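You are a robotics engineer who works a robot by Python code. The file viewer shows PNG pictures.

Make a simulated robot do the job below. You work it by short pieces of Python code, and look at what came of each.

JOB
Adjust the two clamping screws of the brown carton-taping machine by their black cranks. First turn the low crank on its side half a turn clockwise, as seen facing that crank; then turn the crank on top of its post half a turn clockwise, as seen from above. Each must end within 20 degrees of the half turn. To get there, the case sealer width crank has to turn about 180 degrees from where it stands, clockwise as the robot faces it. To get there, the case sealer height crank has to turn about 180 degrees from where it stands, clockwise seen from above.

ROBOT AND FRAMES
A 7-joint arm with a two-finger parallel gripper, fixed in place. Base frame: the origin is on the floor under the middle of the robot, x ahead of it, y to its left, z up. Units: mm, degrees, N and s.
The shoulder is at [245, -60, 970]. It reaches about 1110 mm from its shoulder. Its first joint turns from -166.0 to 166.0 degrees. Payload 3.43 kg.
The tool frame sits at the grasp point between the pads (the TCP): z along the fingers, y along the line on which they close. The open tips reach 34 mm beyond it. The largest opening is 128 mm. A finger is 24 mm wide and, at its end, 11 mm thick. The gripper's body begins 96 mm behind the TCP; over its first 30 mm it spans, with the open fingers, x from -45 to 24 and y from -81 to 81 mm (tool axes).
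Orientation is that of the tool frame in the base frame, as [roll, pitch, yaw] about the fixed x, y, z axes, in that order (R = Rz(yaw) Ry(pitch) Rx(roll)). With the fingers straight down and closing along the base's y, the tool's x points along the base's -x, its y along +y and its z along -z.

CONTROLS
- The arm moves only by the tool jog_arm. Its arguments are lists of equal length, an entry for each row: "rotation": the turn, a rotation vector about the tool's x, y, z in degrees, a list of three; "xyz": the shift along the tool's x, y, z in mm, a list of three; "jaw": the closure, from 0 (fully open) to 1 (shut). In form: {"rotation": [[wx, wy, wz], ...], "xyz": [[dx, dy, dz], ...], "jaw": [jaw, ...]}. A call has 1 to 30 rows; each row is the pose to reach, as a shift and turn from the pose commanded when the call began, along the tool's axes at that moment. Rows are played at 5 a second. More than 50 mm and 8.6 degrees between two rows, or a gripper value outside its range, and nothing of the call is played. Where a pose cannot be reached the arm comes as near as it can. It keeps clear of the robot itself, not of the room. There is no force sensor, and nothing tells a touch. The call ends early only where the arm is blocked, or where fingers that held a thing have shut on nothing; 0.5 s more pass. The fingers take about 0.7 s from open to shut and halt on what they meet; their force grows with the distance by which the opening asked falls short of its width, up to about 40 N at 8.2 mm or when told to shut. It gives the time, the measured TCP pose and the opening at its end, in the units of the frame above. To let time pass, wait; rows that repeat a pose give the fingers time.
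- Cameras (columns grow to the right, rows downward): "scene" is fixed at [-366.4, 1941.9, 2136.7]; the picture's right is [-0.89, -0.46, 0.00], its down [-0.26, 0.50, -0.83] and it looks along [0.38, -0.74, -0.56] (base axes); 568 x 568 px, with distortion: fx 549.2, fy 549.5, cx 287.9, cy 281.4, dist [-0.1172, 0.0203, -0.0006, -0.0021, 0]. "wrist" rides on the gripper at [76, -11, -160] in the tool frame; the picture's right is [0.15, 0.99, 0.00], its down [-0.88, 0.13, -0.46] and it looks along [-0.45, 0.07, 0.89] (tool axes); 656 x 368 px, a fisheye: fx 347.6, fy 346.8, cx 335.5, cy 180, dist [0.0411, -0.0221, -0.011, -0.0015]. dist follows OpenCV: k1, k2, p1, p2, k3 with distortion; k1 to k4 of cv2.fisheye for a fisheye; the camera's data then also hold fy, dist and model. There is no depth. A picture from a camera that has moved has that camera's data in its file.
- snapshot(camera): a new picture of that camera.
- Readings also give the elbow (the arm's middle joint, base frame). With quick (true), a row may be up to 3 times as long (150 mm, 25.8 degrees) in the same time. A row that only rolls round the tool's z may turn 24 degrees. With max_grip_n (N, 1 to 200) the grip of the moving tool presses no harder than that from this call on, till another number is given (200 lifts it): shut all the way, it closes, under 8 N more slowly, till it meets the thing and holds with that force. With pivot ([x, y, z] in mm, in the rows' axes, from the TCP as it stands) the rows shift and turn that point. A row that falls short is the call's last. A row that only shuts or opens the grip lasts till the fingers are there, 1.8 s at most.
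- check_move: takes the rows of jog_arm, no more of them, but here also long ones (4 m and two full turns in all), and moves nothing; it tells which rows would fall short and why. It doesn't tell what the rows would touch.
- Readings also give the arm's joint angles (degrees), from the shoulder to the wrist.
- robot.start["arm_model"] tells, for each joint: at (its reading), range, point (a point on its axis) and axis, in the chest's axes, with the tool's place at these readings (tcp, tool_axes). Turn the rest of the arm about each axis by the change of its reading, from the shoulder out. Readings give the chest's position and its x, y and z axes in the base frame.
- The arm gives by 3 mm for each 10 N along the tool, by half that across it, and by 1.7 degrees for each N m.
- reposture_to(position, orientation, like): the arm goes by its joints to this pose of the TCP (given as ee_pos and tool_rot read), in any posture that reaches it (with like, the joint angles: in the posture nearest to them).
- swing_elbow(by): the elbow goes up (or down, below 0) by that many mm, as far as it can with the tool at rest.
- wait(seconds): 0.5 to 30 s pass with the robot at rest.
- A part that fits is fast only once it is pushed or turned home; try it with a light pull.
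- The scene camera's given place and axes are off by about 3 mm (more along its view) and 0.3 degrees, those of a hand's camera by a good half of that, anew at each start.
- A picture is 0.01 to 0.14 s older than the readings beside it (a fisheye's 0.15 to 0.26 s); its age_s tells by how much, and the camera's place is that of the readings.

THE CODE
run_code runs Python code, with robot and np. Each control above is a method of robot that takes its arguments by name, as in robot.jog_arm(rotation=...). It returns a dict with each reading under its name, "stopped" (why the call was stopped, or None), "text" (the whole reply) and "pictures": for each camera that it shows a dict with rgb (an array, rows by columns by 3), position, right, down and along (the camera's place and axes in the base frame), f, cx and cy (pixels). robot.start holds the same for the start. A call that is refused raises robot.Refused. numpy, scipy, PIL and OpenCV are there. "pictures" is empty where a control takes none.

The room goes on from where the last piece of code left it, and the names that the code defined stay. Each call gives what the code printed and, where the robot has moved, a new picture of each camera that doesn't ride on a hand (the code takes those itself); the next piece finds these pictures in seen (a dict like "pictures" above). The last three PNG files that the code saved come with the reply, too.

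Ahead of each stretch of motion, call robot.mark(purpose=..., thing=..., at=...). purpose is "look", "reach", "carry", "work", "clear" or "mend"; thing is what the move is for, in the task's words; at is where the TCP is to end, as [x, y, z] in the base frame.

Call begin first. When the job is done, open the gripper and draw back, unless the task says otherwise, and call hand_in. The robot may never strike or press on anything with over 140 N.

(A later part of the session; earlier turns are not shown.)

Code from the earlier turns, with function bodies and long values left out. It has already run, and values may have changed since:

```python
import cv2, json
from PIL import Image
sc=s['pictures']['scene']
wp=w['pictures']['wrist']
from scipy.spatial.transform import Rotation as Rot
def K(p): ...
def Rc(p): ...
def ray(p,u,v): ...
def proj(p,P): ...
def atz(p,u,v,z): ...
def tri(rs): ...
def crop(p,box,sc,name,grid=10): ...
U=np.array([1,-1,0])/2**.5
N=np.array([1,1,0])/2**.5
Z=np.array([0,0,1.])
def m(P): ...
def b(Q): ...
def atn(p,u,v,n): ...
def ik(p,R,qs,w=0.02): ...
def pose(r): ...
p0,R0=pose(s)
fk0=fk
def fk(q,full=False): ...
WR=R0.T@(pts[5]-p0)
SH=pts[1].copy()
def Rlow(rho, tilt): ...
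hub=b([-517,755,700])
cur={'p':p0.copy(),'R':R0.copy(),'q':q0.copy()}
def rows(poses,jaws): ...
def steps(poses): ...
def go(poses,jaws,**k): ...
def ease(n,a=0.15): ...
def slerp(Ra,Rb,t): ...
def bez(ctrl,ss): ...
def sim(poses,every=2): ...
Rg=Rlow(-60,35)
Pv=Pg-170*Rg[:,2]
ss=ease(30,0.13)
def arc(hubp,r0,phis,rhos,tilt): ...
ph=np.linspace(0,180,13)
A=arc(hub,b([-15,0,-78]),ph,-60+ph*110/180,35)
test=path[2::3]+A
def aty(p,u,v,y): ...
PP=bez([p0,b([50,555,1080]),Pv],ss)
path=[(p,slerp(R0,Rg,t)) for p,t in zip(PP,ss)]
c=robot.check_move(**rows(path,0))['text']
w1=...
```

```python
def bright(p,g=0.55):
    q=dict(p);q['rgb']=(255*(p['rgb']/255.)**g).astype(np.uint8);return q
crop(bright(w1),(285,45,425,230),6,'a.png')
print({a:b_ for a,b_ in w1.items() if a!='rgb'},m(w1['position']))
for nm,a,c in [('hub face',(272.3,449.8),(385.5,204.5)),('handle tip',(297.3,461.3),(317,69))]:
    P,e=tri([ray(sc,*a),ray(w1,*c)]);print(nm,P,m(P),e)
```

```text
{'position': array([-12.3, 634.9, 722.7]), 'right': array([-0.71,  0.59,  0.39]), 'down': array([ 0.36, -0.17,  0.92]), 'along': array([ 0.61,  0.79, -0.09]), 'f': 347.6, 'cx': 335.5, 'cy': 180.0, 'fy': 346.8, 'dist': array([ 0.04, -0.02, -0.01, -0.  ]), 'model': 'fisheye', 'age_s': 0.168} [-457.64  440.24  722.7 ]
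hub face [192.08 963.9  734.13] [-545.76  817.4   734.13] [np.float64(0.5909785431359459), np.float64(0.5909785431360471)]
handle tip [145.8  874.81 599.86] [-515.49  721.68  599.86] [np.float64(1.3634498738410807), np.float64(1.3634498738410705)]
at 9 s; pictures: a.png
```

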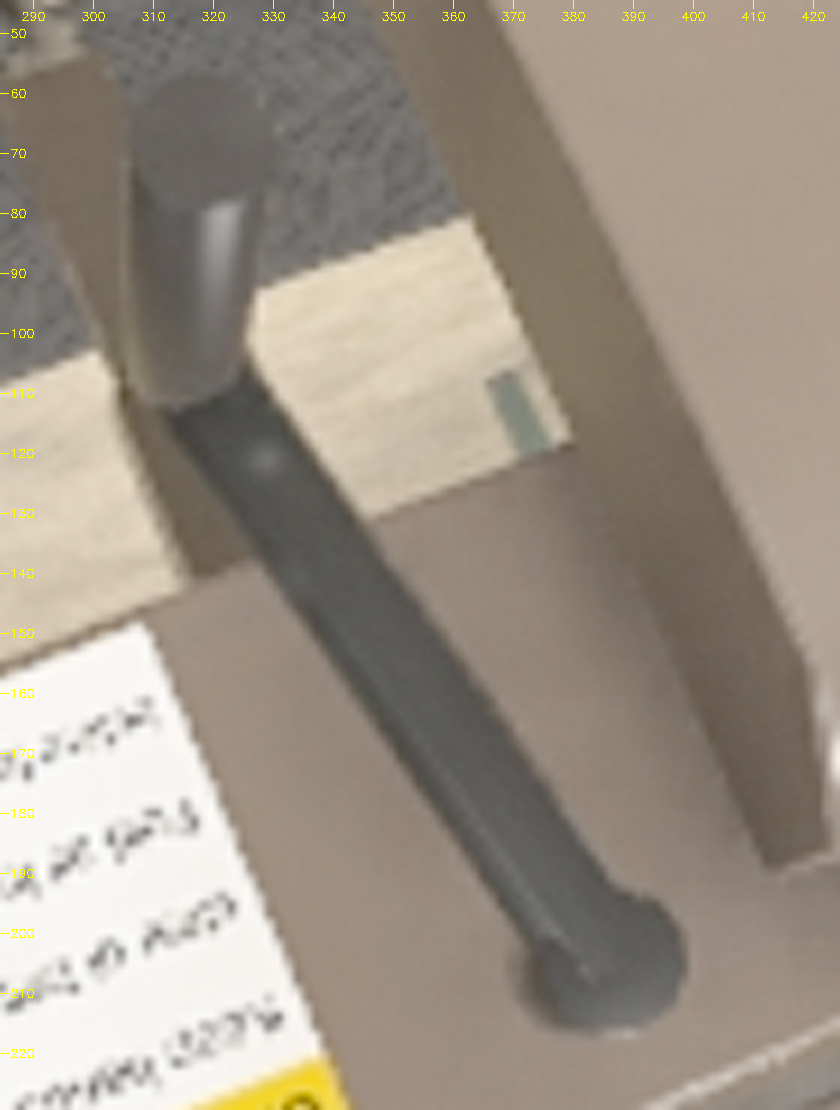

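```python
def circ(c,ax,r,n=40):
    a=np.cross(ax,[.3,.5,.81]);a/=np.linalg.norm(a);bb=np.cross(ax,a);t=np.linspace(0,2*np.pi,n)[:,None]
    return c+r*(np.cos(t)*a+np.sin(t)*bb)
def overlay(p,box,scl,name,curves):
    im=crop(p,box,scl,name)
    for C in curves:
        uv=((proj(p,C)-box[:2]+.5)*scl).astype(np.int32);cv2.polylines(im,[uv],False,(255,0,0),1)
    Image.fromarray(im).save(name)
for nm,a,c in [('hub face',(272.3,449.8),(386.7,204.3)),('handle tip',(297.3,461.3),(318.3,68))]:
    P,e=tri([ray(sc,*a),ray(w1,*c)]);print(nm,P,m(P),e)
for n in (800,810,820): print(n,m(atn(w1,315.7,103,n)),m(atn(w1,386.7,204.3,n)),m(atn(w1,318.3,68,n-90)))
print('frame edge',m(atn(w1,321,261,887)),m(atn(w1,446,204,887)),m(atn(w1,203,188,887)),m(atn(w1,380,118,887)))
cv=[circ(b([-547,n,734]),N,14) for n in (817,855)]+[circ(b([-516,n,599]),N,11) for n in (722,810)]
overlay(bright(w1),(285,45,425,230),5,'a.png',cv);overlay(sc,(250,435,310,480),14,'b.png',cv)
H1=b([-547,745,734]);r1=b([31,0,-135]);GZ=15
for tilt in (42,46,50,55):
  print(tilt)
  for phi in range(0,181,20):
    P=H1+Rot.from_rotvec(N*np.radians(phi)).apply(r1)
    d={rho:np.linalg.norm(P+Rlow(rho,tilt)@(WR-[0,0,GZ])-SH) for rho in range(-110,91,2)}
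    ok=[k for k in d if d[k]<850]
    print('  ',phi,'tan',phi-103,round(min(d.values())),(ok[0],ok[-1]) if ok else None)
```

```text
hub face [191.44 964.68 734.72] [-546.76  817.5   734.72] [np.float64(1.0324452861679665), np.float64(1.0324452861680251)]
handle tip [145.11 875.25 599.88] [-516.29  721.5   599.88] [np.float64(2.052921909350957), np.float64(2.052921909351045)]
800 [-516.26  800.    602.41] [-543.45  800.    733.59] [-515.61  710.    603.63]
810 [-517.89  810.    599.07] [-545.84  810.    733.9 ] [-517.76  720.    599.21]
820 [-519.52  820.    595.72] [-548.22  820.    734.2 ] [-519.91  730.    594.8 ]
frame edge [-456.36  887.    770.25] [-641.56  887.    768.84] [-348.57  887.    624.47] [-604.16  887.    624.99]
42
   0 tan -103 760 (-86, 34)
   20 tan -83 798 (-68, 18)
   40 tan -63 830 (-50, 4)
   60 tan -43 851 None
   80 tan -23 861 None
   100 tan -3 858 None
   120 tan 17 843 (-26, 2)
   140 tan 37 817 (-44, 24)
   160 tan 57 782 (-58, 44)
   180 tan 77 743 (-74, 60)
46
   0 tan -103 754 (-86, 34)
   20 tan -83 792 (-70, 20)
   40 tan -63 823 (-52, 6)
   60 tan -43 844 (-34, -8)
   80 tan -23 854 None
   100 tan -3 851 None
   120 tan 17 836 (-32, 8)
   140 tan 37 810 (-46, 26)
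   160 tan 57 776 (-58, 44)
   180 tan 77 737 (-72, 60)
50
   0 tan -103 750 (-84, 32)
   20 tan -83 787 (-70, 20)
   40 tan -63 817 (-54, 8)
   60 tan -43 839 (-38, -2)
   80 tan -23 848 (-24, -12)
   100 tan -3 846 (-26, -4)
   120 tan 17 831 (-36, 12)
   140 tan 37 805 (-46, 28)
   160 tan 57 771 (-58, 42)
   180 tan 77 733 (-72, 58)
55
   0 tan -103 747 (-84, 30)
   20 tan -83 783 (-70, 18)
   40 tan -63 813 (-54, 8)
   60 tan -43 834 (-40, 0)
   80 tan -23 844 (-30, -6)
   100 tan -3 841 (-30, 0)
   120 tan 17 826 (-36, 14)
   140 tan 37 801 (-46, 28)
   160 tan 57 768 (-58, 42)
   180 tan 77 730 (-70, 56)
at 9 s; pictures: a.png, b.png
```

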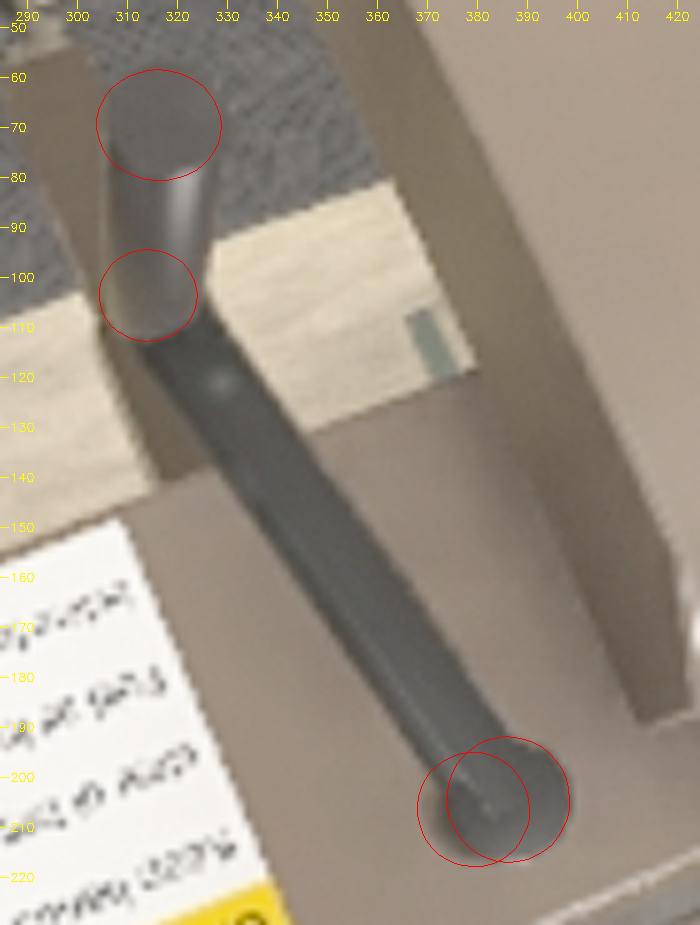

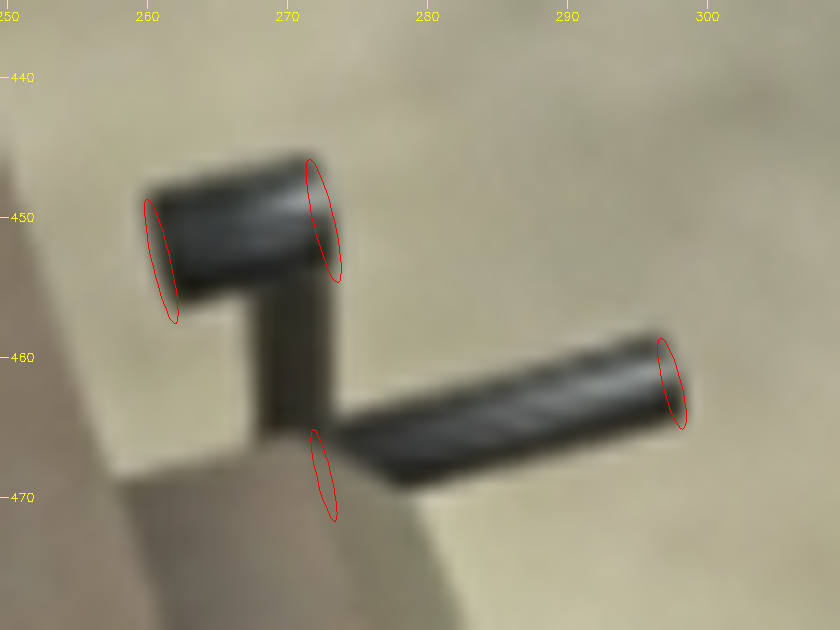

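```python
def lowpose(phi,tilt=52,GZ=12,n=746,rh=(-70,-18,35),hub=(-547,734),r=(29,-135)):
    R=Rlow(np.interp(phi,[0,85,180],rh),tilt)
    P=b([hub[0],n,hub[1]])+Rot.from_rotvec(N*np.radians(phi)).apply(b([r[0],0,r[1]]))
    return P-GZ*R[:,2],R
for tilt,GZ,n in [(48,15,745),(52,15,745),(52,12,746),(52,8,748),(55,5,750),(55,0,750)]:
    g=lowpose(0,tilt,GZ,n)
    test=[(g[0]-60*g[1][:,2],g[1])]+[lowpose(f,tilt,GZ,n) for f in np.linspace(0,180,25)]
    print(tilt,GZ,n,max(np.linalg.norm(p+R@WR-SH) for p,R in test),robot.check_move(**rows(test,0))['text'])
p,R=fk(cur['q']);print(p,pose(cur['r'])[0])
```

```text
48 15 745 851.0541155395845 every row is in reach
52 15 745 846.2482504944638 every row is in reach
52 12 746 849.7237940530737 every row is in reach
52 8 748 854.6989800576364 every row is in reach
55 5 750 856.3616974063451 every row is in reach
55 0 750 861.3491451591965 would fall short: row 10, 11, 12, 13, 14, 15, 16 (row 10: the arm is stretched; short by 10.0 mm and 2.0 degrees; another posture of the arm reaches the last pose)
[100.69 786.62 710.49] [ 92.5 776.1 703.3]
at 9 s; pictures: scene
```

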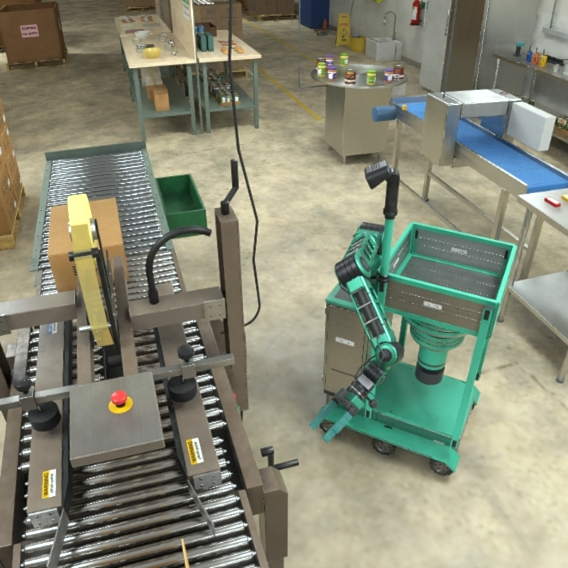

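```python
LP=lambda f: lowpose(f,52,10,748)
g=LP(0);ss=ease(8,0.3)
PP=bez([cur['p'],g[0]-60*g[1][:,2],g[0]],ss)
path=[(p,slerp(cur['R'],g[1],min(1,t*1.15))) for p,t in zip(PP,ss)]
print(steps(path))
robot.mark(purpose='reach',thing='low crank (case sealer width crank)',at=g[0].tolist())
r=go(path,np.linspace(0.08,0.5,8))
w2=robot.snapshot(camera='wrist')['pictures']['wrist']
cv=[circ(b([-547,n,734]),N,14) for n in (817,855)]+[circ(b([-518,n,599]),N,11) for n in (722,748,810)]
overlay(bright(w2,.7),(180,40,560,330),3,'a.png',cv)
s2=robot.snapshot(camera='scene')['pictures']['scene'];crop(s2,(240,390,360,490),8,'b.png')
```

```text
(np.float64(29.084414764411278), np.float64(3.998842102378813))
t: 11.0
ee_pos: [157.5, 884.7, 602.4]
tool_rot: [155.4, 35.2, -149.6]
width: 63.9
joint angles: [-95.5, 87.1, 35.3, 35.3, 44.4, 2.3, 19.9]
elbow: [177.3, 394.6, 961.0]
joints allow a turn about the tool's z of: [250.0, -80.0]
chest position: [259.4, 2.0, 967.0]
chest axes: [[0.9999, 0.0, -0.0136], [0.0, 1.0, -0.0001], [0.0136, 0.0001, 0.9999]]
machine [-514.21  736.95  602.4 ] err [ 1.1 -4.9 -4. ] [-0.02  0.26 -0.21]
at 11 s; pictures: scene, a.png, b.png
```

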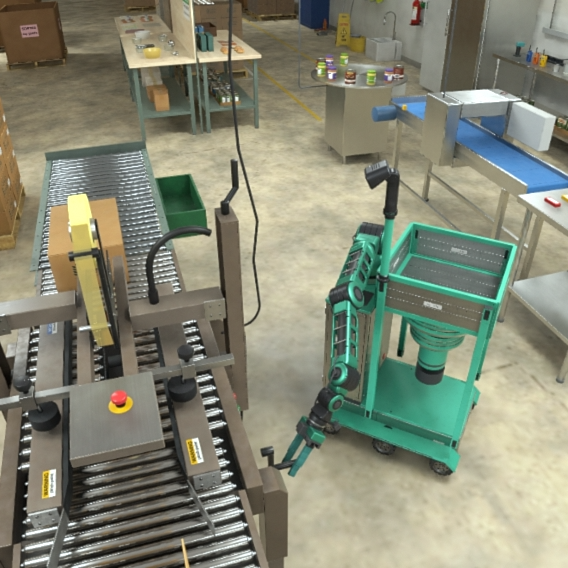

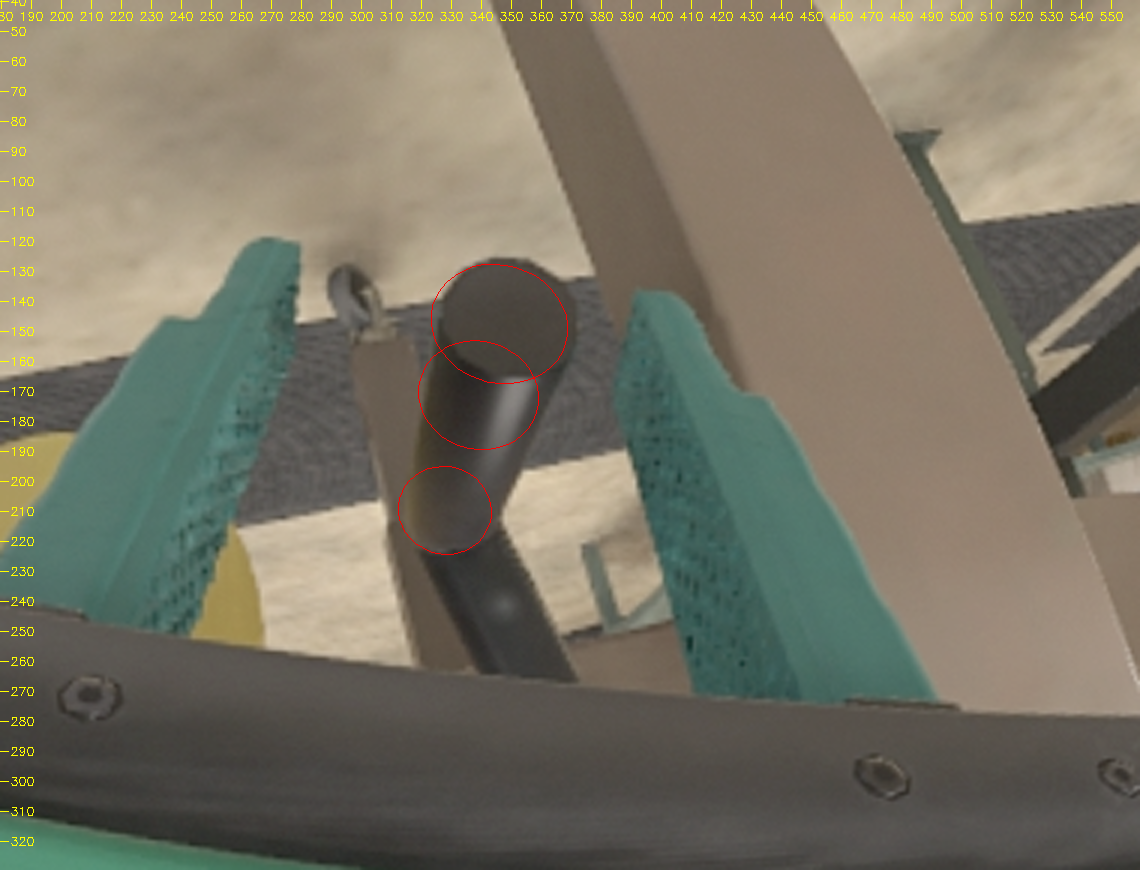

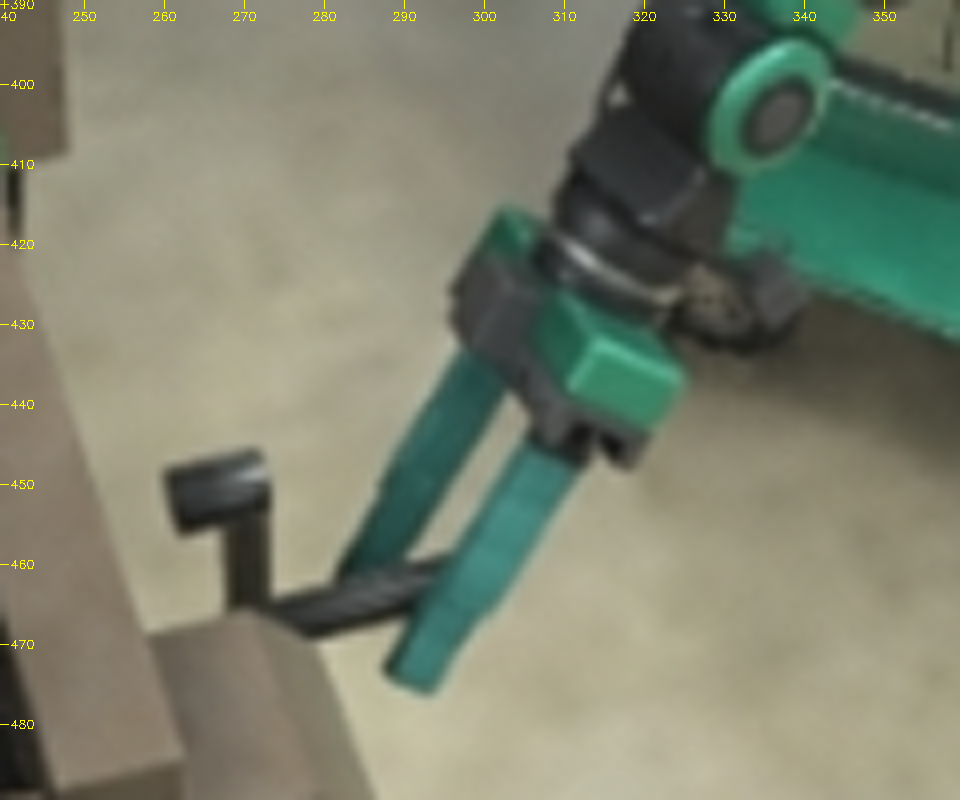

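```python
bias=b([-2,3,3.5])
LB=lambda f:(LP(f)[0]+bias,LP(f)[1])
print(robot.check_move(**rows([LB(f) for f in np.linspace(0,180,25)],1))['text'])
r=go([LB(0)]*2,[0.7,1],max_grip_n=22)
w3=robot.snapshot(camera='wrist')['pictures']['wrist']
def lowcv(phi):
    h=b([-547,0,734])+Rot.from_rotvec(N*np.radians(phi)).apply(b([28,0,-135]))
    return [circ(b([-547,n,734]),N,14) for n in (817,855)]+[circ(h+n*N,N,11) for n in (722,810)]
overlay(bright(w3,.7),(180,40,560,330),3,'a.png',lowcv(0))
if 16<r['width']<26:
    robot.mark(purpose='work',thing='low crank (case sealer width crank)',at=LB(180)[0].tolist())
    r=go([LB(f) for f in 50*ease(9,0.2)],1)
    w4=robot.snapshot(camera='wrist')['pictures']['wrist']
    overlay(bright(w4,.7),(180,40,560,330),3,'b.png',lowcv(50))
```

```text
every row is in reach
t: 13.7
ee_pos: [158.8, 888.8, 605.3]
tool_rot: [155.5, 35.3, -149.7]
width: 22.3
joint angles: [-96.2, 87.6, 34.8, 33.0, 44.5, 3.9, 19.2]
elbow: [172.1, 390.2, 955.0]
joints allow a turn about the tool's z of: [260.0, -80.0]
chest position: [259.3, 2.0, 967.0]
chest axes: [[0.9999, 0.0, -0.0135], [0.0, 1.0, -0.0001], [0.0135, 0.0001, 0.9999]]
machine [-516.19  740.77  605.3 ] err [ 1.12 -4.08 -4.6 ] [ 0.14  0.13 -0.17]
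t: 16.0
ee_pos: [80.8, 967.1, 626.9]
tool_rot: [123.2, 23.1, -166.0]
width: 22.5
joint angles: [-97.4, 96.0, 41.3, 20.5, 21.5, -6.0, 28.4]
elbow: [157.3, 382.8, 889.7]
joints allow a turn about the tool's z of: [250.0, -70.0]
chest position: [258.7, 0.4, 967.1]
chest axes: [[0.9999, 0.0, -0.0136], [0.0, 1.0, -0.0007], [0.0136, 0.0007, 0.9999]]
machine [-626.71  740.98  626.9 ] err [ 0.98 -3.87 -6.61] [ 0.23  0.04 -0.13]
at 16 s; pictures: scene, a.png, b.png
```

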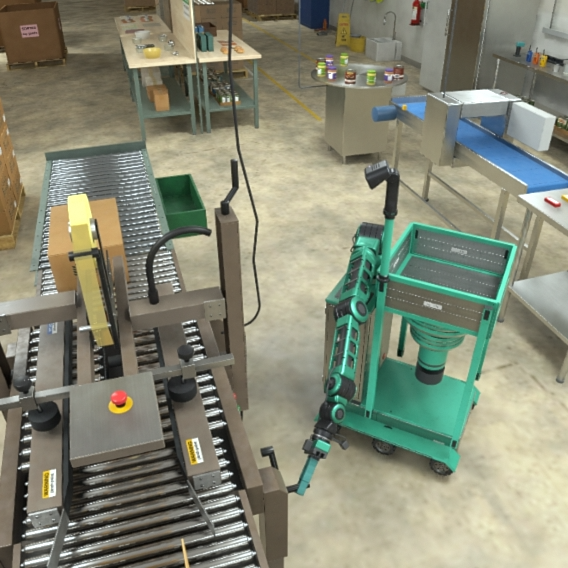

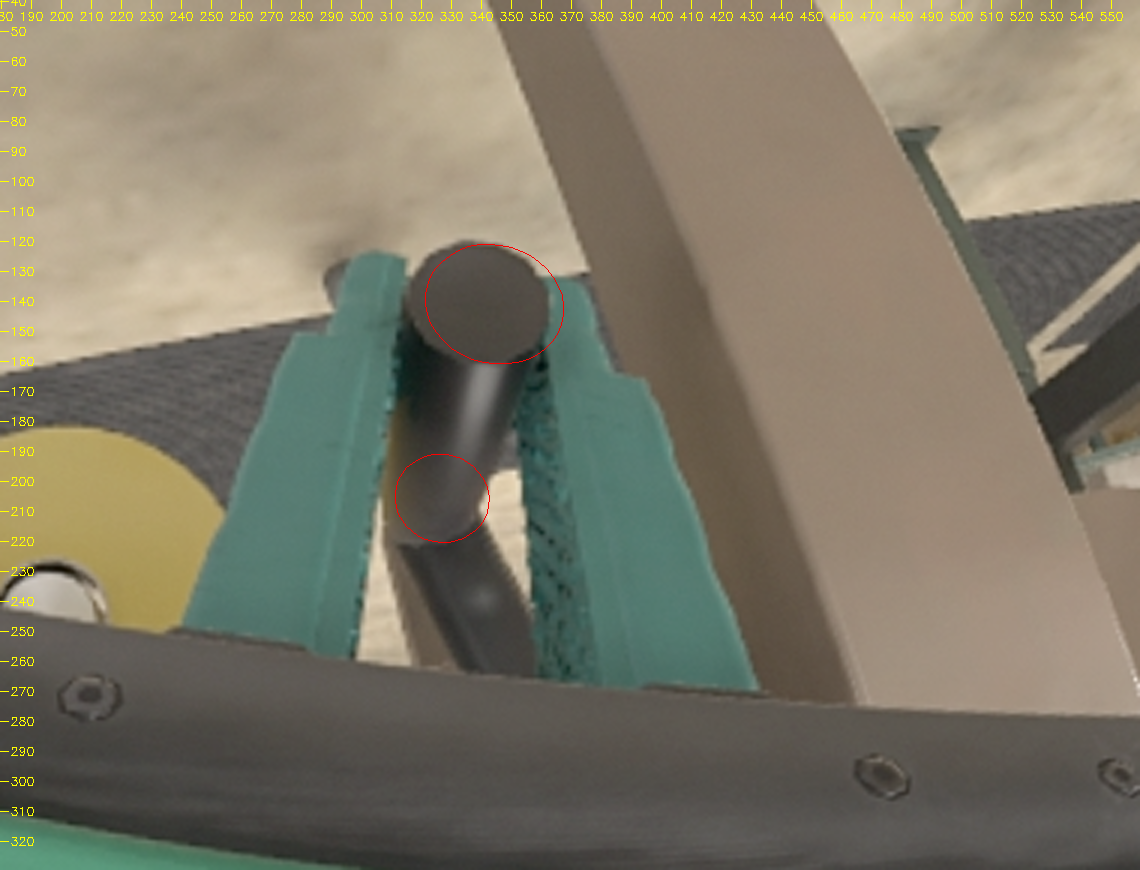

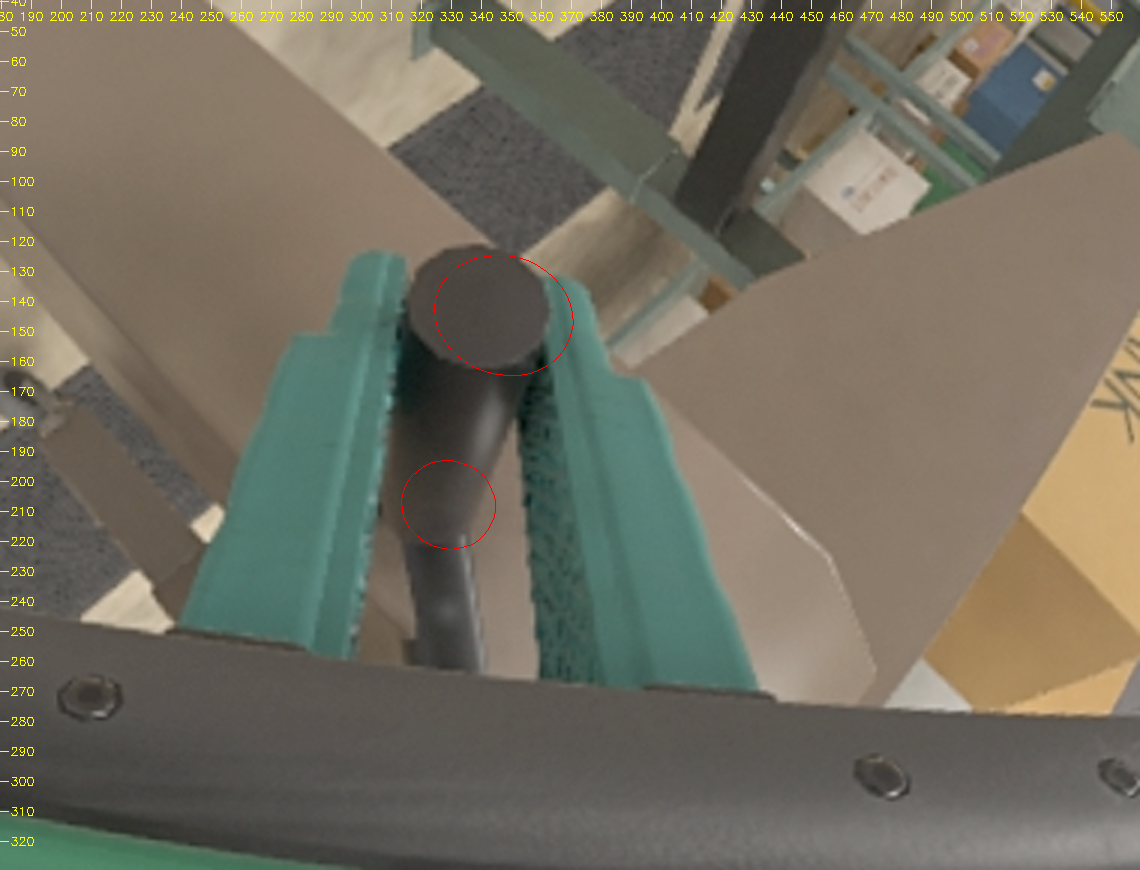

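```python
print(m(fk0(cur['q'])[0]),m(fk(cur['q'])[0]),m(pose(cur['r'])[0]))
fs=50+132*ease(23,0.1)
print([round(np.linalg.norm(LB(f)[0]+LB(f)[1]@WR-SH)) for f in fs])
print(robot.check_move(**rows([LB(f) for f in fs],1))['text'])
for ex in (2,4,6): print(ex,robot.check_move(**rows([(LB(f)[0]+ex*LB(f)[1][:,2],LB(f)[1]) for f in fs],1))['text'])
```

```text
[-632.52  736.91  629.55] [-630.28  755.47  629.23] [-626.71  740.98  626.9 ]
[848, 849, 852, 853, 855, 855, 855, 854, 852, 850, 847, 843, 838, 834, 828, 823, 817, 811, 805, 800, 795, 791, 789]
every row is in reach
2 every row is in reach
4 would fall short: row 5, 6, 7 (row 5: the arm is stretched; short by 9.0 mm and 2.0 degrees; another posture of the arm reaches the last pose)
6 would fall short: row 4, 5, 6, 7, 8 (row 4: the arm is stretched; short by 9.0 mm and 2.0 degrees; another posture of the arm reaches the last pose)
at 16 s; pictures: scene
```

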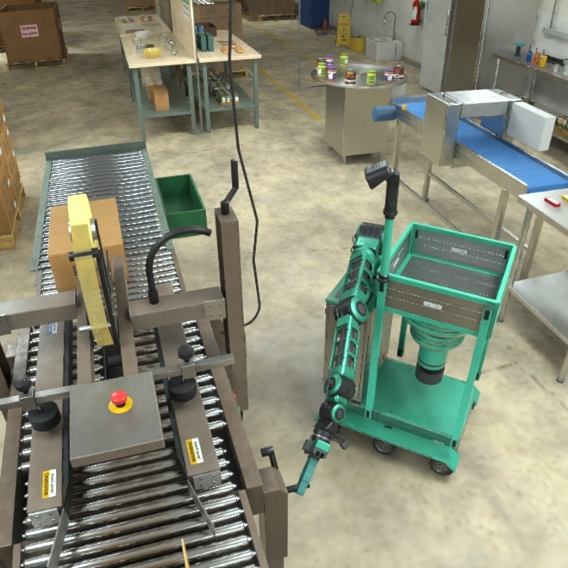

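```python
def LC(f):
    p,R=LB(f);return p-np.interp(f,[50,72,100,130],[0,4,4,0])*R[:,2],R
path=[LC(f) for f in fs];print(steps(path))
robot.mark(purpose='work',thing='low crank (case sealer width crank)',at=path[-1][0].tolist())
r=go(path,1)
w5=robot.snapshot(camera='wrist')['pictures']['wrist']
overlay(bright(w5,.7),(0,0,656,368),2,'a.png',lowcv(180))
s5=robot.snapshot(camera='scene')['pictures']['scene'];overlay(s5,(240,390,360,490),8,'b.png',lowcv(180))
```

```text
(np.float64(14.9596042430111), np.float64(3.893747687754353))
t: 20.8
ee_pos: [120.1, 925.0, 866.4]
tool_rot: [60.7, -20.9, -167.3]
width: 22.5
joint angles: [-82.5, 93.8, 40.5, 44.7, -48.5, -53.8, 36.5]
elbow: [277.2, 393.2, 907.7]
joints allow a turn about the tool's z of: [180.0, -200.0]
chest position: [258.5, 0.0, 967.1]
chest axes: [[0.9999, 0.0, -0.0134], [0.0, 1.0, -0.0002], [0.0134, 0.0002, 0.9999]]
machine [-569.15  739.    866.4 ] err [-2.33 -5.85 -2.51] [-0.3   0.15  0.34]
at 21 s; pictures: scene, a.png, b.png
```

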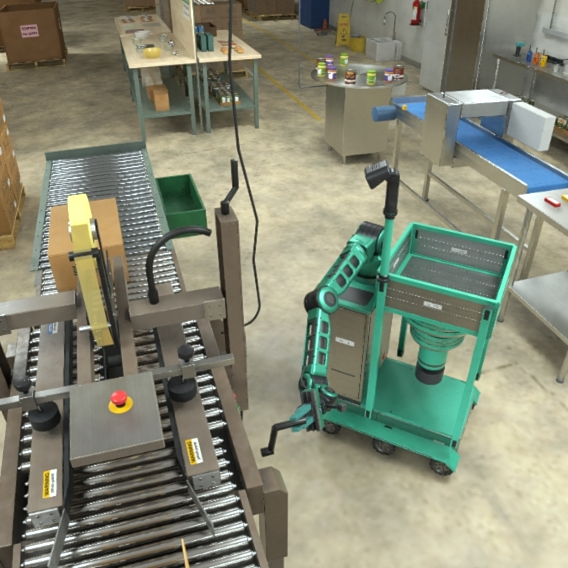

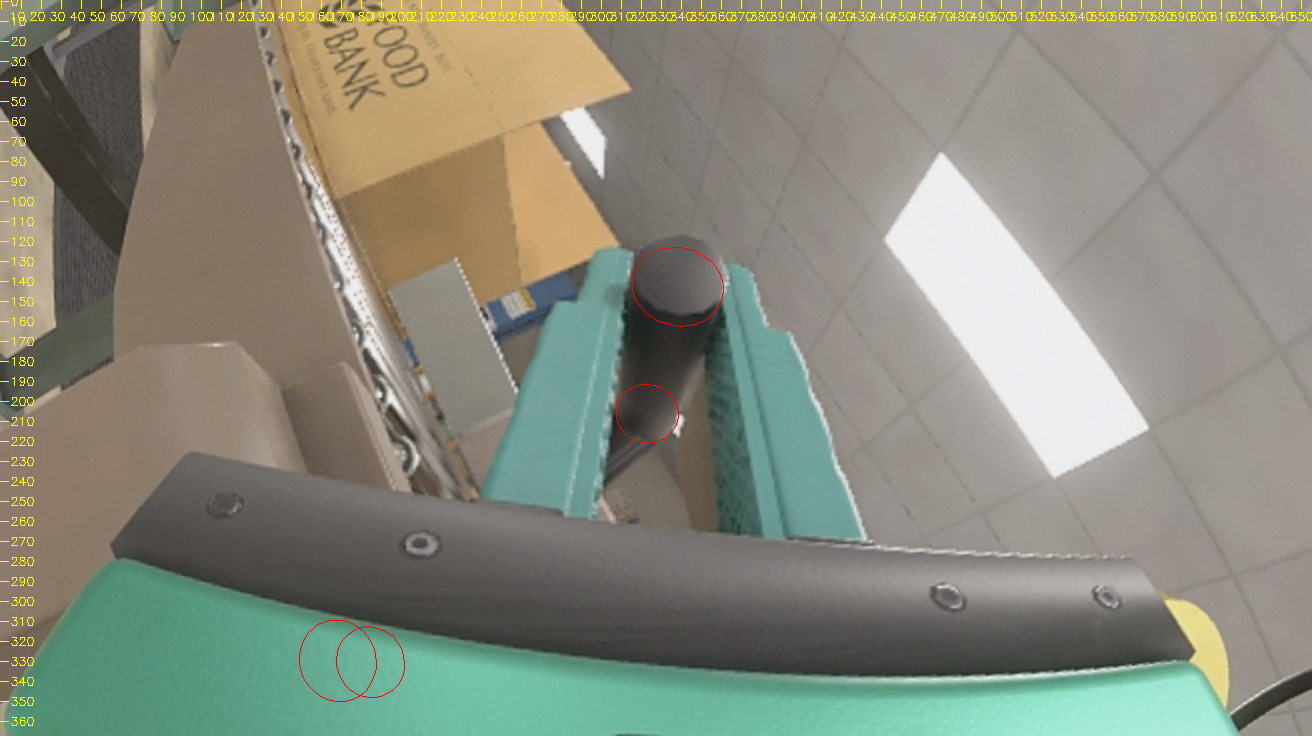

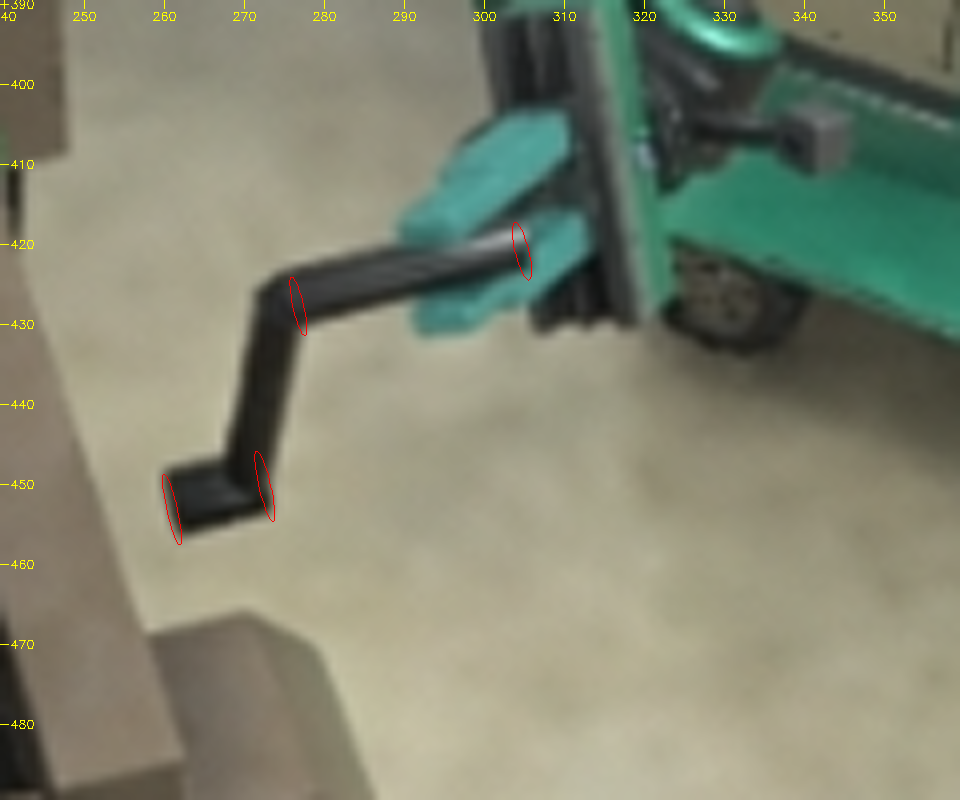

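```python
def atu(p,u,v,uu):
    o,d=ray(p,u,v); return o+d*(uu-o@U)/(d@U)
P,e=tri([ray(sc,247.5,409),ray(wp,594,16),ray(w1,47,165)]);print('post corner',m(P),e)
print('hub top',m(atu(sc,224.3,201.3,-119)))
for z in (1395,1405,1415): print('handle base',m(atz(sc,235,186.3,z)))
print('handle top',m(atu(sc,233.6,159.7,0)))
for uv in [(230,60),(233,110),(238,150),(247,183),(257,220),(253.5,260)]:
    print(uv,[m(atu(sc,*uv,uu)).round() for uu in (0,100,200)])
def Rtop(psi,pitch=0):
    a,t=np.radians(psi),np.radians(pitch)
    h=np.cos(a)*U+np.sin(a)*N;z=np.cos(t)*h-np.sin(t)*Z;x=np.sin(t)*h+np.cos(t)*Z
    return np.stack([x,np.cross(z,x),z],1)
def upway(V,Rv,n=27):
    ss=ease(n,0.18);p=cur['p']
    PP=bez([p,p+b([110,-170,-30]),b([-90,610,1050]),V],ss)
    return [(q,slerp(cur['R'],Rv,np.clip((t-0.04)/0.9,0,1))) for q,t in zip(PP,ss)]
for V,psi in [((0,600,1460),100),((-30,610,1460),105),((-60,610,1460),105)]:
    path=upway(b(V),Rtop(psi));print(V,psi,steps(path),robot.check_move(**rows(path,0.4))['text'])
path=upway(b((0,600,1460)),Rtop(100));sim(path)
```

```text
post corner [-170.1   807.94  531.69] [np.float64(3.3499876735670644), np.float64(2.726752113278436), np.float64(1.4051385605527795)]
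hub top [-119.    834.   1402.02]
handle base [  -5.23  774.29 1395.  ]
handle base [ -27.17  778.87 1405.  ]
handle base [ -49.1   783.46 1415.  ]
handle top [  -0.    772.98 1484.78]
(230, 60) [array([  -0.,  768., 1793.]), array([ 100.,  747., 1772.]), array([ 200.,  726., 1751.])]
(233, 110) [array([  -0.,  767., 1645.]), array([ 100.,  745., 1615.]), array([ 200.,  724., 1584.])]
(238, 150) [array([  -0.,  757., 1515.]), array([ 100.,  735., 1477.]), array([ 200.,  713., 1439.])]
(247, 183) [array([   0.,  732., 1399.]), array([ 100.,  709., 1354.]), array([ 200.,  686., 1308.])]
(257, 220) [array([   0.,  703., 1257.]), array([ 100.,  678., 1203.]), array([ 200.,  653., 1149.])]
(253.5, 260) [array([  -0.,  721., 1099.]), array([ 100.,  697., 1035.]), array([200., 673., 972.])]
(0, 600, 1460) 100 (np.float64(41.166546051587346), np.float64(3.584924110350526)) would fall short: row 20, 21, 22, 23, 24, 25, 26, 27 (row 20: joint 6 at its end (1 is at the shoulder); short by 27.0 mm and 2.0 degrees; another posture of the arm reaches the last pose)
(-30, 610, 1460) 105 (np.float64(40.493419204014984), np.float64(3.53546597318173)) would fall short: row 21, 22, 23, 24, 25, 26, 27 (row 21: joint 3, 6 at its end (1 is at the shoulder); short by 11.0 mm and 1.0 degrees; another posture of the arm reaches the last pose)
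(-60, 610, 1460) 105 (np.float64(39.88913571513512), np.float64(3.53546597318173)) would fall short: row 22, 23, 24, 25, 26, 27 (row 22: joint 3, 6 at its end (1 is at the shoulder); short by 39.0 mm and 4.0 degrees; another posture of the arm reaches the last pose)
0 [-564.  741.  868.] [-81.  92.  40.  52. -51. -58.  33.] 0.0 elb [-73. 486. 926.] wr [-405.  565.  759.]
2 [-543.  715.  866.] [-80.  89.  36.  60. -60. -64.  27.] 0.0 elb [-67. 492. 946.] wr [-384.  539.  757.]
4 [-490.  674.  875.] [-83.  83.  24.  72. -84. -80.  14.] 0.0 elb [-82. 480. 988.] wr [-342.  486.  768.]
6 [-420.  643.  902.] [-102.   67.  -11.   94.  -81. -110.   50.] 0.0 elb [-147.  375. 1111.] wr [-286.  441.  802.]
8 [-351.  624.  943.] [-107.   58.  -18.  110.  -78. -115.   65.] 0.0 elb [-138.  336. 1179.] wr [-230.  410.  851.]
10 [-285.  614.  992.] [-106.   48.  -18.  123.  -76. -115.   73.] 0.0 elb [ -97.  323. 1246.] wr [-178.  389.  911.]
12 [-225.  608. 1047.] [-103.   38.  -19.  132.  -81. -112.   74.] 0.0 elb [ -42.  309. 1306.] wr [-131.  373.  979.]
14 [-170.  605. 1108.] [ -80.   28.    6.  138.  -84. -109.   64.] 0.0 elb [  69.  332. 1356.] wr [ -87.  362. 1055.]
16 [-121.  603. 1175.] [ -37.   32.   61.  139.  -84. -111.   42.] 0.0 elb [ 217.  395. 1346.] wr [ -49.  354. 1137.]
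18 [ -79.  603. 1245.] [ -46.   96.  140.  135.   -2. -115.   26.] 9.0 elb [179. 589. 951.] wr [ -15.  356. 1222.]
20 [ -44.  602. 1320.] [ -47.   91.  147.  127.  -12. -115.   17.] 37.3 elb [ 176.  588. 1000.] wr [  11.  374. 1302.]
22 [ -17.  601. 1394.] [ -45.   81.  147.  116.  -27. -115.    9.] 63.5 elb [ 191.  577. 1078.] wr [  21.  388. 1385.]
24 [  -4.  600. 1443.] [ -45.   74.  147.  108.  -34. -115.    3.] 67.9 elb [ 191.  562. 1127.] wr [  24.  388. 1439.]
26 [  -0.  600. 1460.] [ -45.   72.  147.  106.  -36. -115.    0.] 67.6 elb [ 190.  556. 1144.] wr [  25.  387. 1457.]
at 21 s; pictures: scene
```

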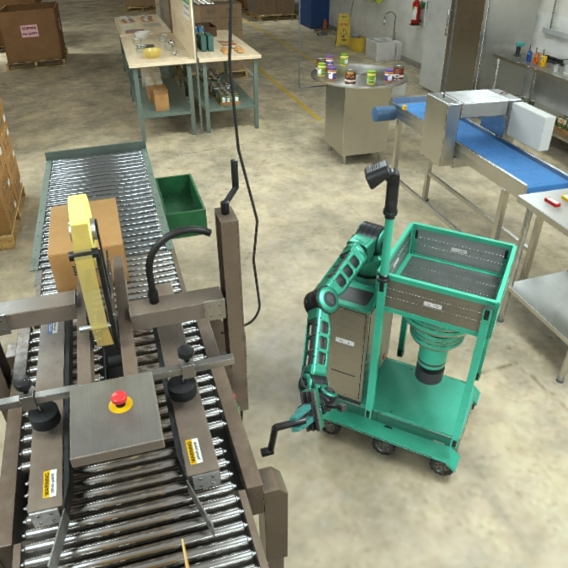

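```python
dT=np.array([-3,0,3.])
H2=np.array([-119,834.]);r2=np.array([120,-62.])
def toppose(phi,psi,z=1452,down=True,pitch=0,GZ=3):
    R=Rtop(psi,pitch)
    if down: R=R@np.diag([-1,-1,1.])
    P=b([*H2,z])+Rot.from_rotvec(-Z*np.radians(phi)).apply(b([*r2,0]))
    return P-GZ*R[:,2],R
Rv=toppose(0,110)[1];V=b((10,620,1420))
qv,e=ik(V,Rv,np.array([-50,10,35,95,0,10,-30.]));print(qv,e)
for t in np.linspace(0,1,11):
    q=cur['q']*(1-t)+qv*t;p,R,pp=fk(q,True);print(round(t,1),m(p).round(),'z',m(R[:,2]),'x',m(R[:,0]),'elb',m(pp[3]).round(),'wr',m(pp[5]).round())
```

```text
[-49.31 -22.8   12.93 117.15  -3.66  -6.09   4.55] 0.004619967268149702
0.0 [-579.  737.  868.] z [-0.66  0.6   0.46] x [-0.49 -0.8   0.34] elb [-82. 476. 909.] wr [-416.  580.  753.]
0.1 [-582.  748.  978.] z [-0.72  0.5   0.47] x [-0.5  -0.85  0.14] elb [ -62.  496. 1001.] wr [-402.  614.  859.]
0.2 [-568.  751. 1074.] z [-0.78  0.43  0.45] x [-0.51 -0.85 -0.08] elb [ -31.  499. 1091.] wr [-373.  637.  960.]
0.3 [-538.  751. 1156.] z [-0.83  0.39  0.39] x [-0.51 -0.8  -0.31] elb [   7.  485. 1177.] wr [-330.  648. 1054.]
0.4 [-493.  749. 1223.] z [-0.87  0.39  0.32] x [-0.5  -0.7  -0.51] elb [  49.  452. 1254.] wr [-277.  646. 1139.]
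0.5 [-434.  745. 1279.] z [-0.87  0.43  0.23] x [-0.46 -0.56 -0.69] elb [  93.  402. 1320.] wr [-216.  632. 1215.]
0.6 [-363.  739. 1324.] z [-0.84  0.52  0.15] x [-0.4  -0.41 -0.82] elb [ 133.  337. 1372.] wr [-151.  605. 1280.]
0.7 [-279.  726. 1361.] z [-0.78  0.63  0.08] x [-0.31 -0.26 -0.92] elb [ 168.  259. 1408.] wr [ -85.  565. 1334.]
0.8 [-187.  703. 1390.] z [-0.67  0.75  0.03] x [-0.2  -0.14 -0.97] elb [ 194.  173. 1426.] wr [ -19.  513. 1375.]
0.9 [ -89.  669. 1411.] z [-0.52  0.86  0.01] x [-0.1  -0.05 -0.99] elb [ 211.   83. 1426.] wr [  42.  451. 1402.]
1.0 [  10.  620. 1420.] z [-0.34  0.94 -0.  ] x [ 0. -0. -1.] elb [ 216.   -7. 1406.] wr [  97.  381. 1413.]
at 21 s; pictures: none, as the robot has not moved
```

```python
print('rod end',[m(atz(sc,233.5,358,z)).round() for z in (900,1000,1100)])
def upway(V,Rv,n=24):
    qv,e=ik(V,Rv,np.array([-50,10,35,95,0,10,-30.]))
    ss=ease(n,0.18);p=cur['p']
    PP=bez([p,p+b([150,-170,-20]),b([-380,640,1280]),V],ss)
    Ra=fk(cur['q'])[1];Ra=Rot.from_matrix(Ra).as_matrix();E=Ra.T@cur['R']
    out=[]
    for P,t in zip(PP,ss):
        t=np.clip((t-0.05)/0.95,0,1);R=Rot.from_matrix(fk(cur['q']*(1-t)+qv*t)[1]).as_matrix()
        out.append((P,R@slerp(E,np.eye(3),t)))
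    out[-1]=(V,Rv);return out
for V,psi in [((-70,620,1410),90),((-60,630,1410),95)]:
    path=upway(b(V),toppose(0,psi)[1]);print(V,psi,steps(path),robot.check_move(**rows(path,0.4))['text'])
    for pa,pb in [(90,90),(80,95),(85,100)]:
        A=[toppose(f,pa+(pb-pa)*f/180) for f in np.linspace(0,180,13)]
        print('   ',pa,pb,round(np.linalg.norm(A[-1][0]+A[-1][1]@WR-SH)),robot.check_move(**rows(path[1::2]+A,0.4))['text'])
path=upway(b((-70,620,1410)),toppose(0,90)[1]);sim(path)
hc=[b([-575,n,869]) for n in (722,766,810)]
for p,R in path[:7]: print([(R.T@(h-p)).round() for h in hc])
```

```text
rod end [array([-268.,  868.,  900.]), array([-378.,  888., 1000.]), array([-488.,  908., 1100.])]
(-70, 620, 1410) 90 (np.float64(40.26137870756843), np.float64(8.378406591847682)) would fall short: row 17, 18, 19, 20, 21, 22, 23, 24 (row 17: the arm would meet the robot's body; short by 10.0 mm and 2.0 degrees; no clear posture reaches the last pose from here; it does with the tool turned by [0.0, 0.0, -30.0] degrees about the base axes)
    90 90 819 would fall short: row 9, 10, 11, 12, 13, 14, 15, 16, 17, 18, 19, 20, 21, 22, 23, 24 (row 9: the arm would meet the robot's body; short by 49.0 mm and 10.0 degrees; another posture of the arm reaches the last pose)
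    80 95 806 would fall short: row 9, 10, 11, 12, 13, 14, 15, 16, 17, 18, 19, 20, 21, 22, 23, 24 (row 9: the arm would meet the robot's body; short by 49.0 mm and 10.0 degrees; another posture of the arm reaches the last pose)
    85 100 796 would fall short: row 9, 10, 11, 12, 13, 14, 15, 16, 17, 18, 19, 20, 21, 22, 23 (row 9: the arm would meet the robot's body; short by 49.0 mm and 10.0 degrees; another posture of the arm reaches the last pose)
(-60, 630, 1410) 95 (np.float64(40.60048009212347), np.float64(8.282953080035073)) would fall short: row 18, 19, 20, 21, 22, 23, 24 (row 18: the arm would meet the robot's body; short by 10.0 mm and 2.0 degrees; no clear posture reaches the last pose from here; it does with the tool turned by [-8.0, 7.0, 11.0] degrees about the base axes)
    90 90 819 would fall short: row 9, 10, 11, 12, 13, 14, 15, 16, 17, 18, 19, 20, 21, 22, 23, 24 (row 9: the arm would meet the robot's body; short by 10.0 mm and 2.0 degrees; another posture of the arm reaches the last pose)
    80 95 806 would fall short: row 9, 10, 11, 12, 13, 14, 15, 16, 17, 18, 19, 20, 21, 22, 23 (row 9: the arm would meet the robot's body; short by 10.0 mm and 2.0 degrees; another posture of the arm reaches the last pose)
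    85 100 796 would fall short: row 9, 10, 11, 12, 13, 14, 15, 16, 17, 18, 19, 20, 21, 22, 23 (row 9: the arm would meet the robot's body; short by 10.0 mm and 2.0 degrees; another posture of the arm reaches the last pose)
0 [-564.  741.  869.] [-81.  92.  40.  49. -50. -56.  35.] 0.0 elb [-71. 486. 919.] wr [-403.  579.  756.]
2 [-538.  714.  871.] [-79.  89.  36.  60. -59. -62.  28.] 0.0 elb [-61. 497. 946.] wr [-378.  553.  758.]
4 [-490.  671.  902.] [-78.  78.  25.  78. -74. -70.   9.] 0.0 elb [ -49.  502. 1029.] wr [-316.  519.  796.]
6 [-446.  644.  963.] [-77.  65.  20.  95. -78. -72.  -3.] 0.0 elb [ -23.  491. 1128.] wr [-258.  499.  871.]
8 [-406.  631. 1032.] [-69.  50.  27. 109. -56. -69.   4.] 0.0 elb [  46.  468. 1232.] wr [-210.  487.  959.]
10 [-368.  625. 1102.] [-58.  36.  42. 117. -18. -63.  24.] 0.0 elb [ 122.  411. 1322.] wr [-170.  474. 1051.]
12 [-327.  623. 1172.] [-56.  20.  45. 119.   4. -51.  38.] 0.0 elb [ 152.  311. 1388.] wr [-137.  457. 1144.]
14 [-281.  624. 1238.] [-54.   8.  44. 118.  13. -35.  39.] 0.0 elb [ 172.  218. 1418.] wr [-112.  434. 1230.]
16 [-229.  624. 1299.] [-53.  -2.  43. 115.  21. -21.  34.] 0.0 elb [ 184.  147. 1427.] wr [ -94.  409. 1304.]
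18 [-169.  624. 1353.] [-52.  -7.  44. 111.  31.  -9.  26.] 0.0 elb [ 190.  105. 1427.] wr [ -82.  386. 1360.]
20 [-108.  622. 1392.] [-51.  -9.  47. 108.  45.  -3.  17.] 0.0 elb [ 189.   89. 1425.] wr [ -74.  370. 1393.]
22 [ -74.  620. 1408.] [-49.  -9.  50. 107.  53.  -2.  13.] 0.0 elb [ 187.   89. 1425.] wr [ -70.  366. 1402.]
23 [ -70.  620. 1410.] [-49.  -9.  50. 107.  54.  -2.  13.] 0.0 elb [ 187.   90. 1425.] wr [ -70.  366. 1403.]
[array([21., -6., -4.]), array([-14.,  -6.,  23.]), array([-48.,  -6.,  50.])]
[array([ 18., -11.,   8.]), array([-17., -11.,  35.]), array([-52., -11.,  62.])]
[array([ 12., -22.,  28.]), array([-23., -22.,  55.]), array([-58., -22.,  82.])]
[array([  5., -41.,  52.]), array([-31., -44.,  78.]), array([-66., -46., 104.])]
[array([  0., -72.,  75.]), array([-35., -77., 100.]), array([-71., -82., 126.])]
[array([   4., -107.,   92.]), array([ -31., -115.,  117.]), array([ -67., -123.,  142.])]
[array([  18., -141.,  107.]), array([ -17., -152.,  131.]), array([ -52., -163.,  155.])]
at 21 s; pictures: scene
```

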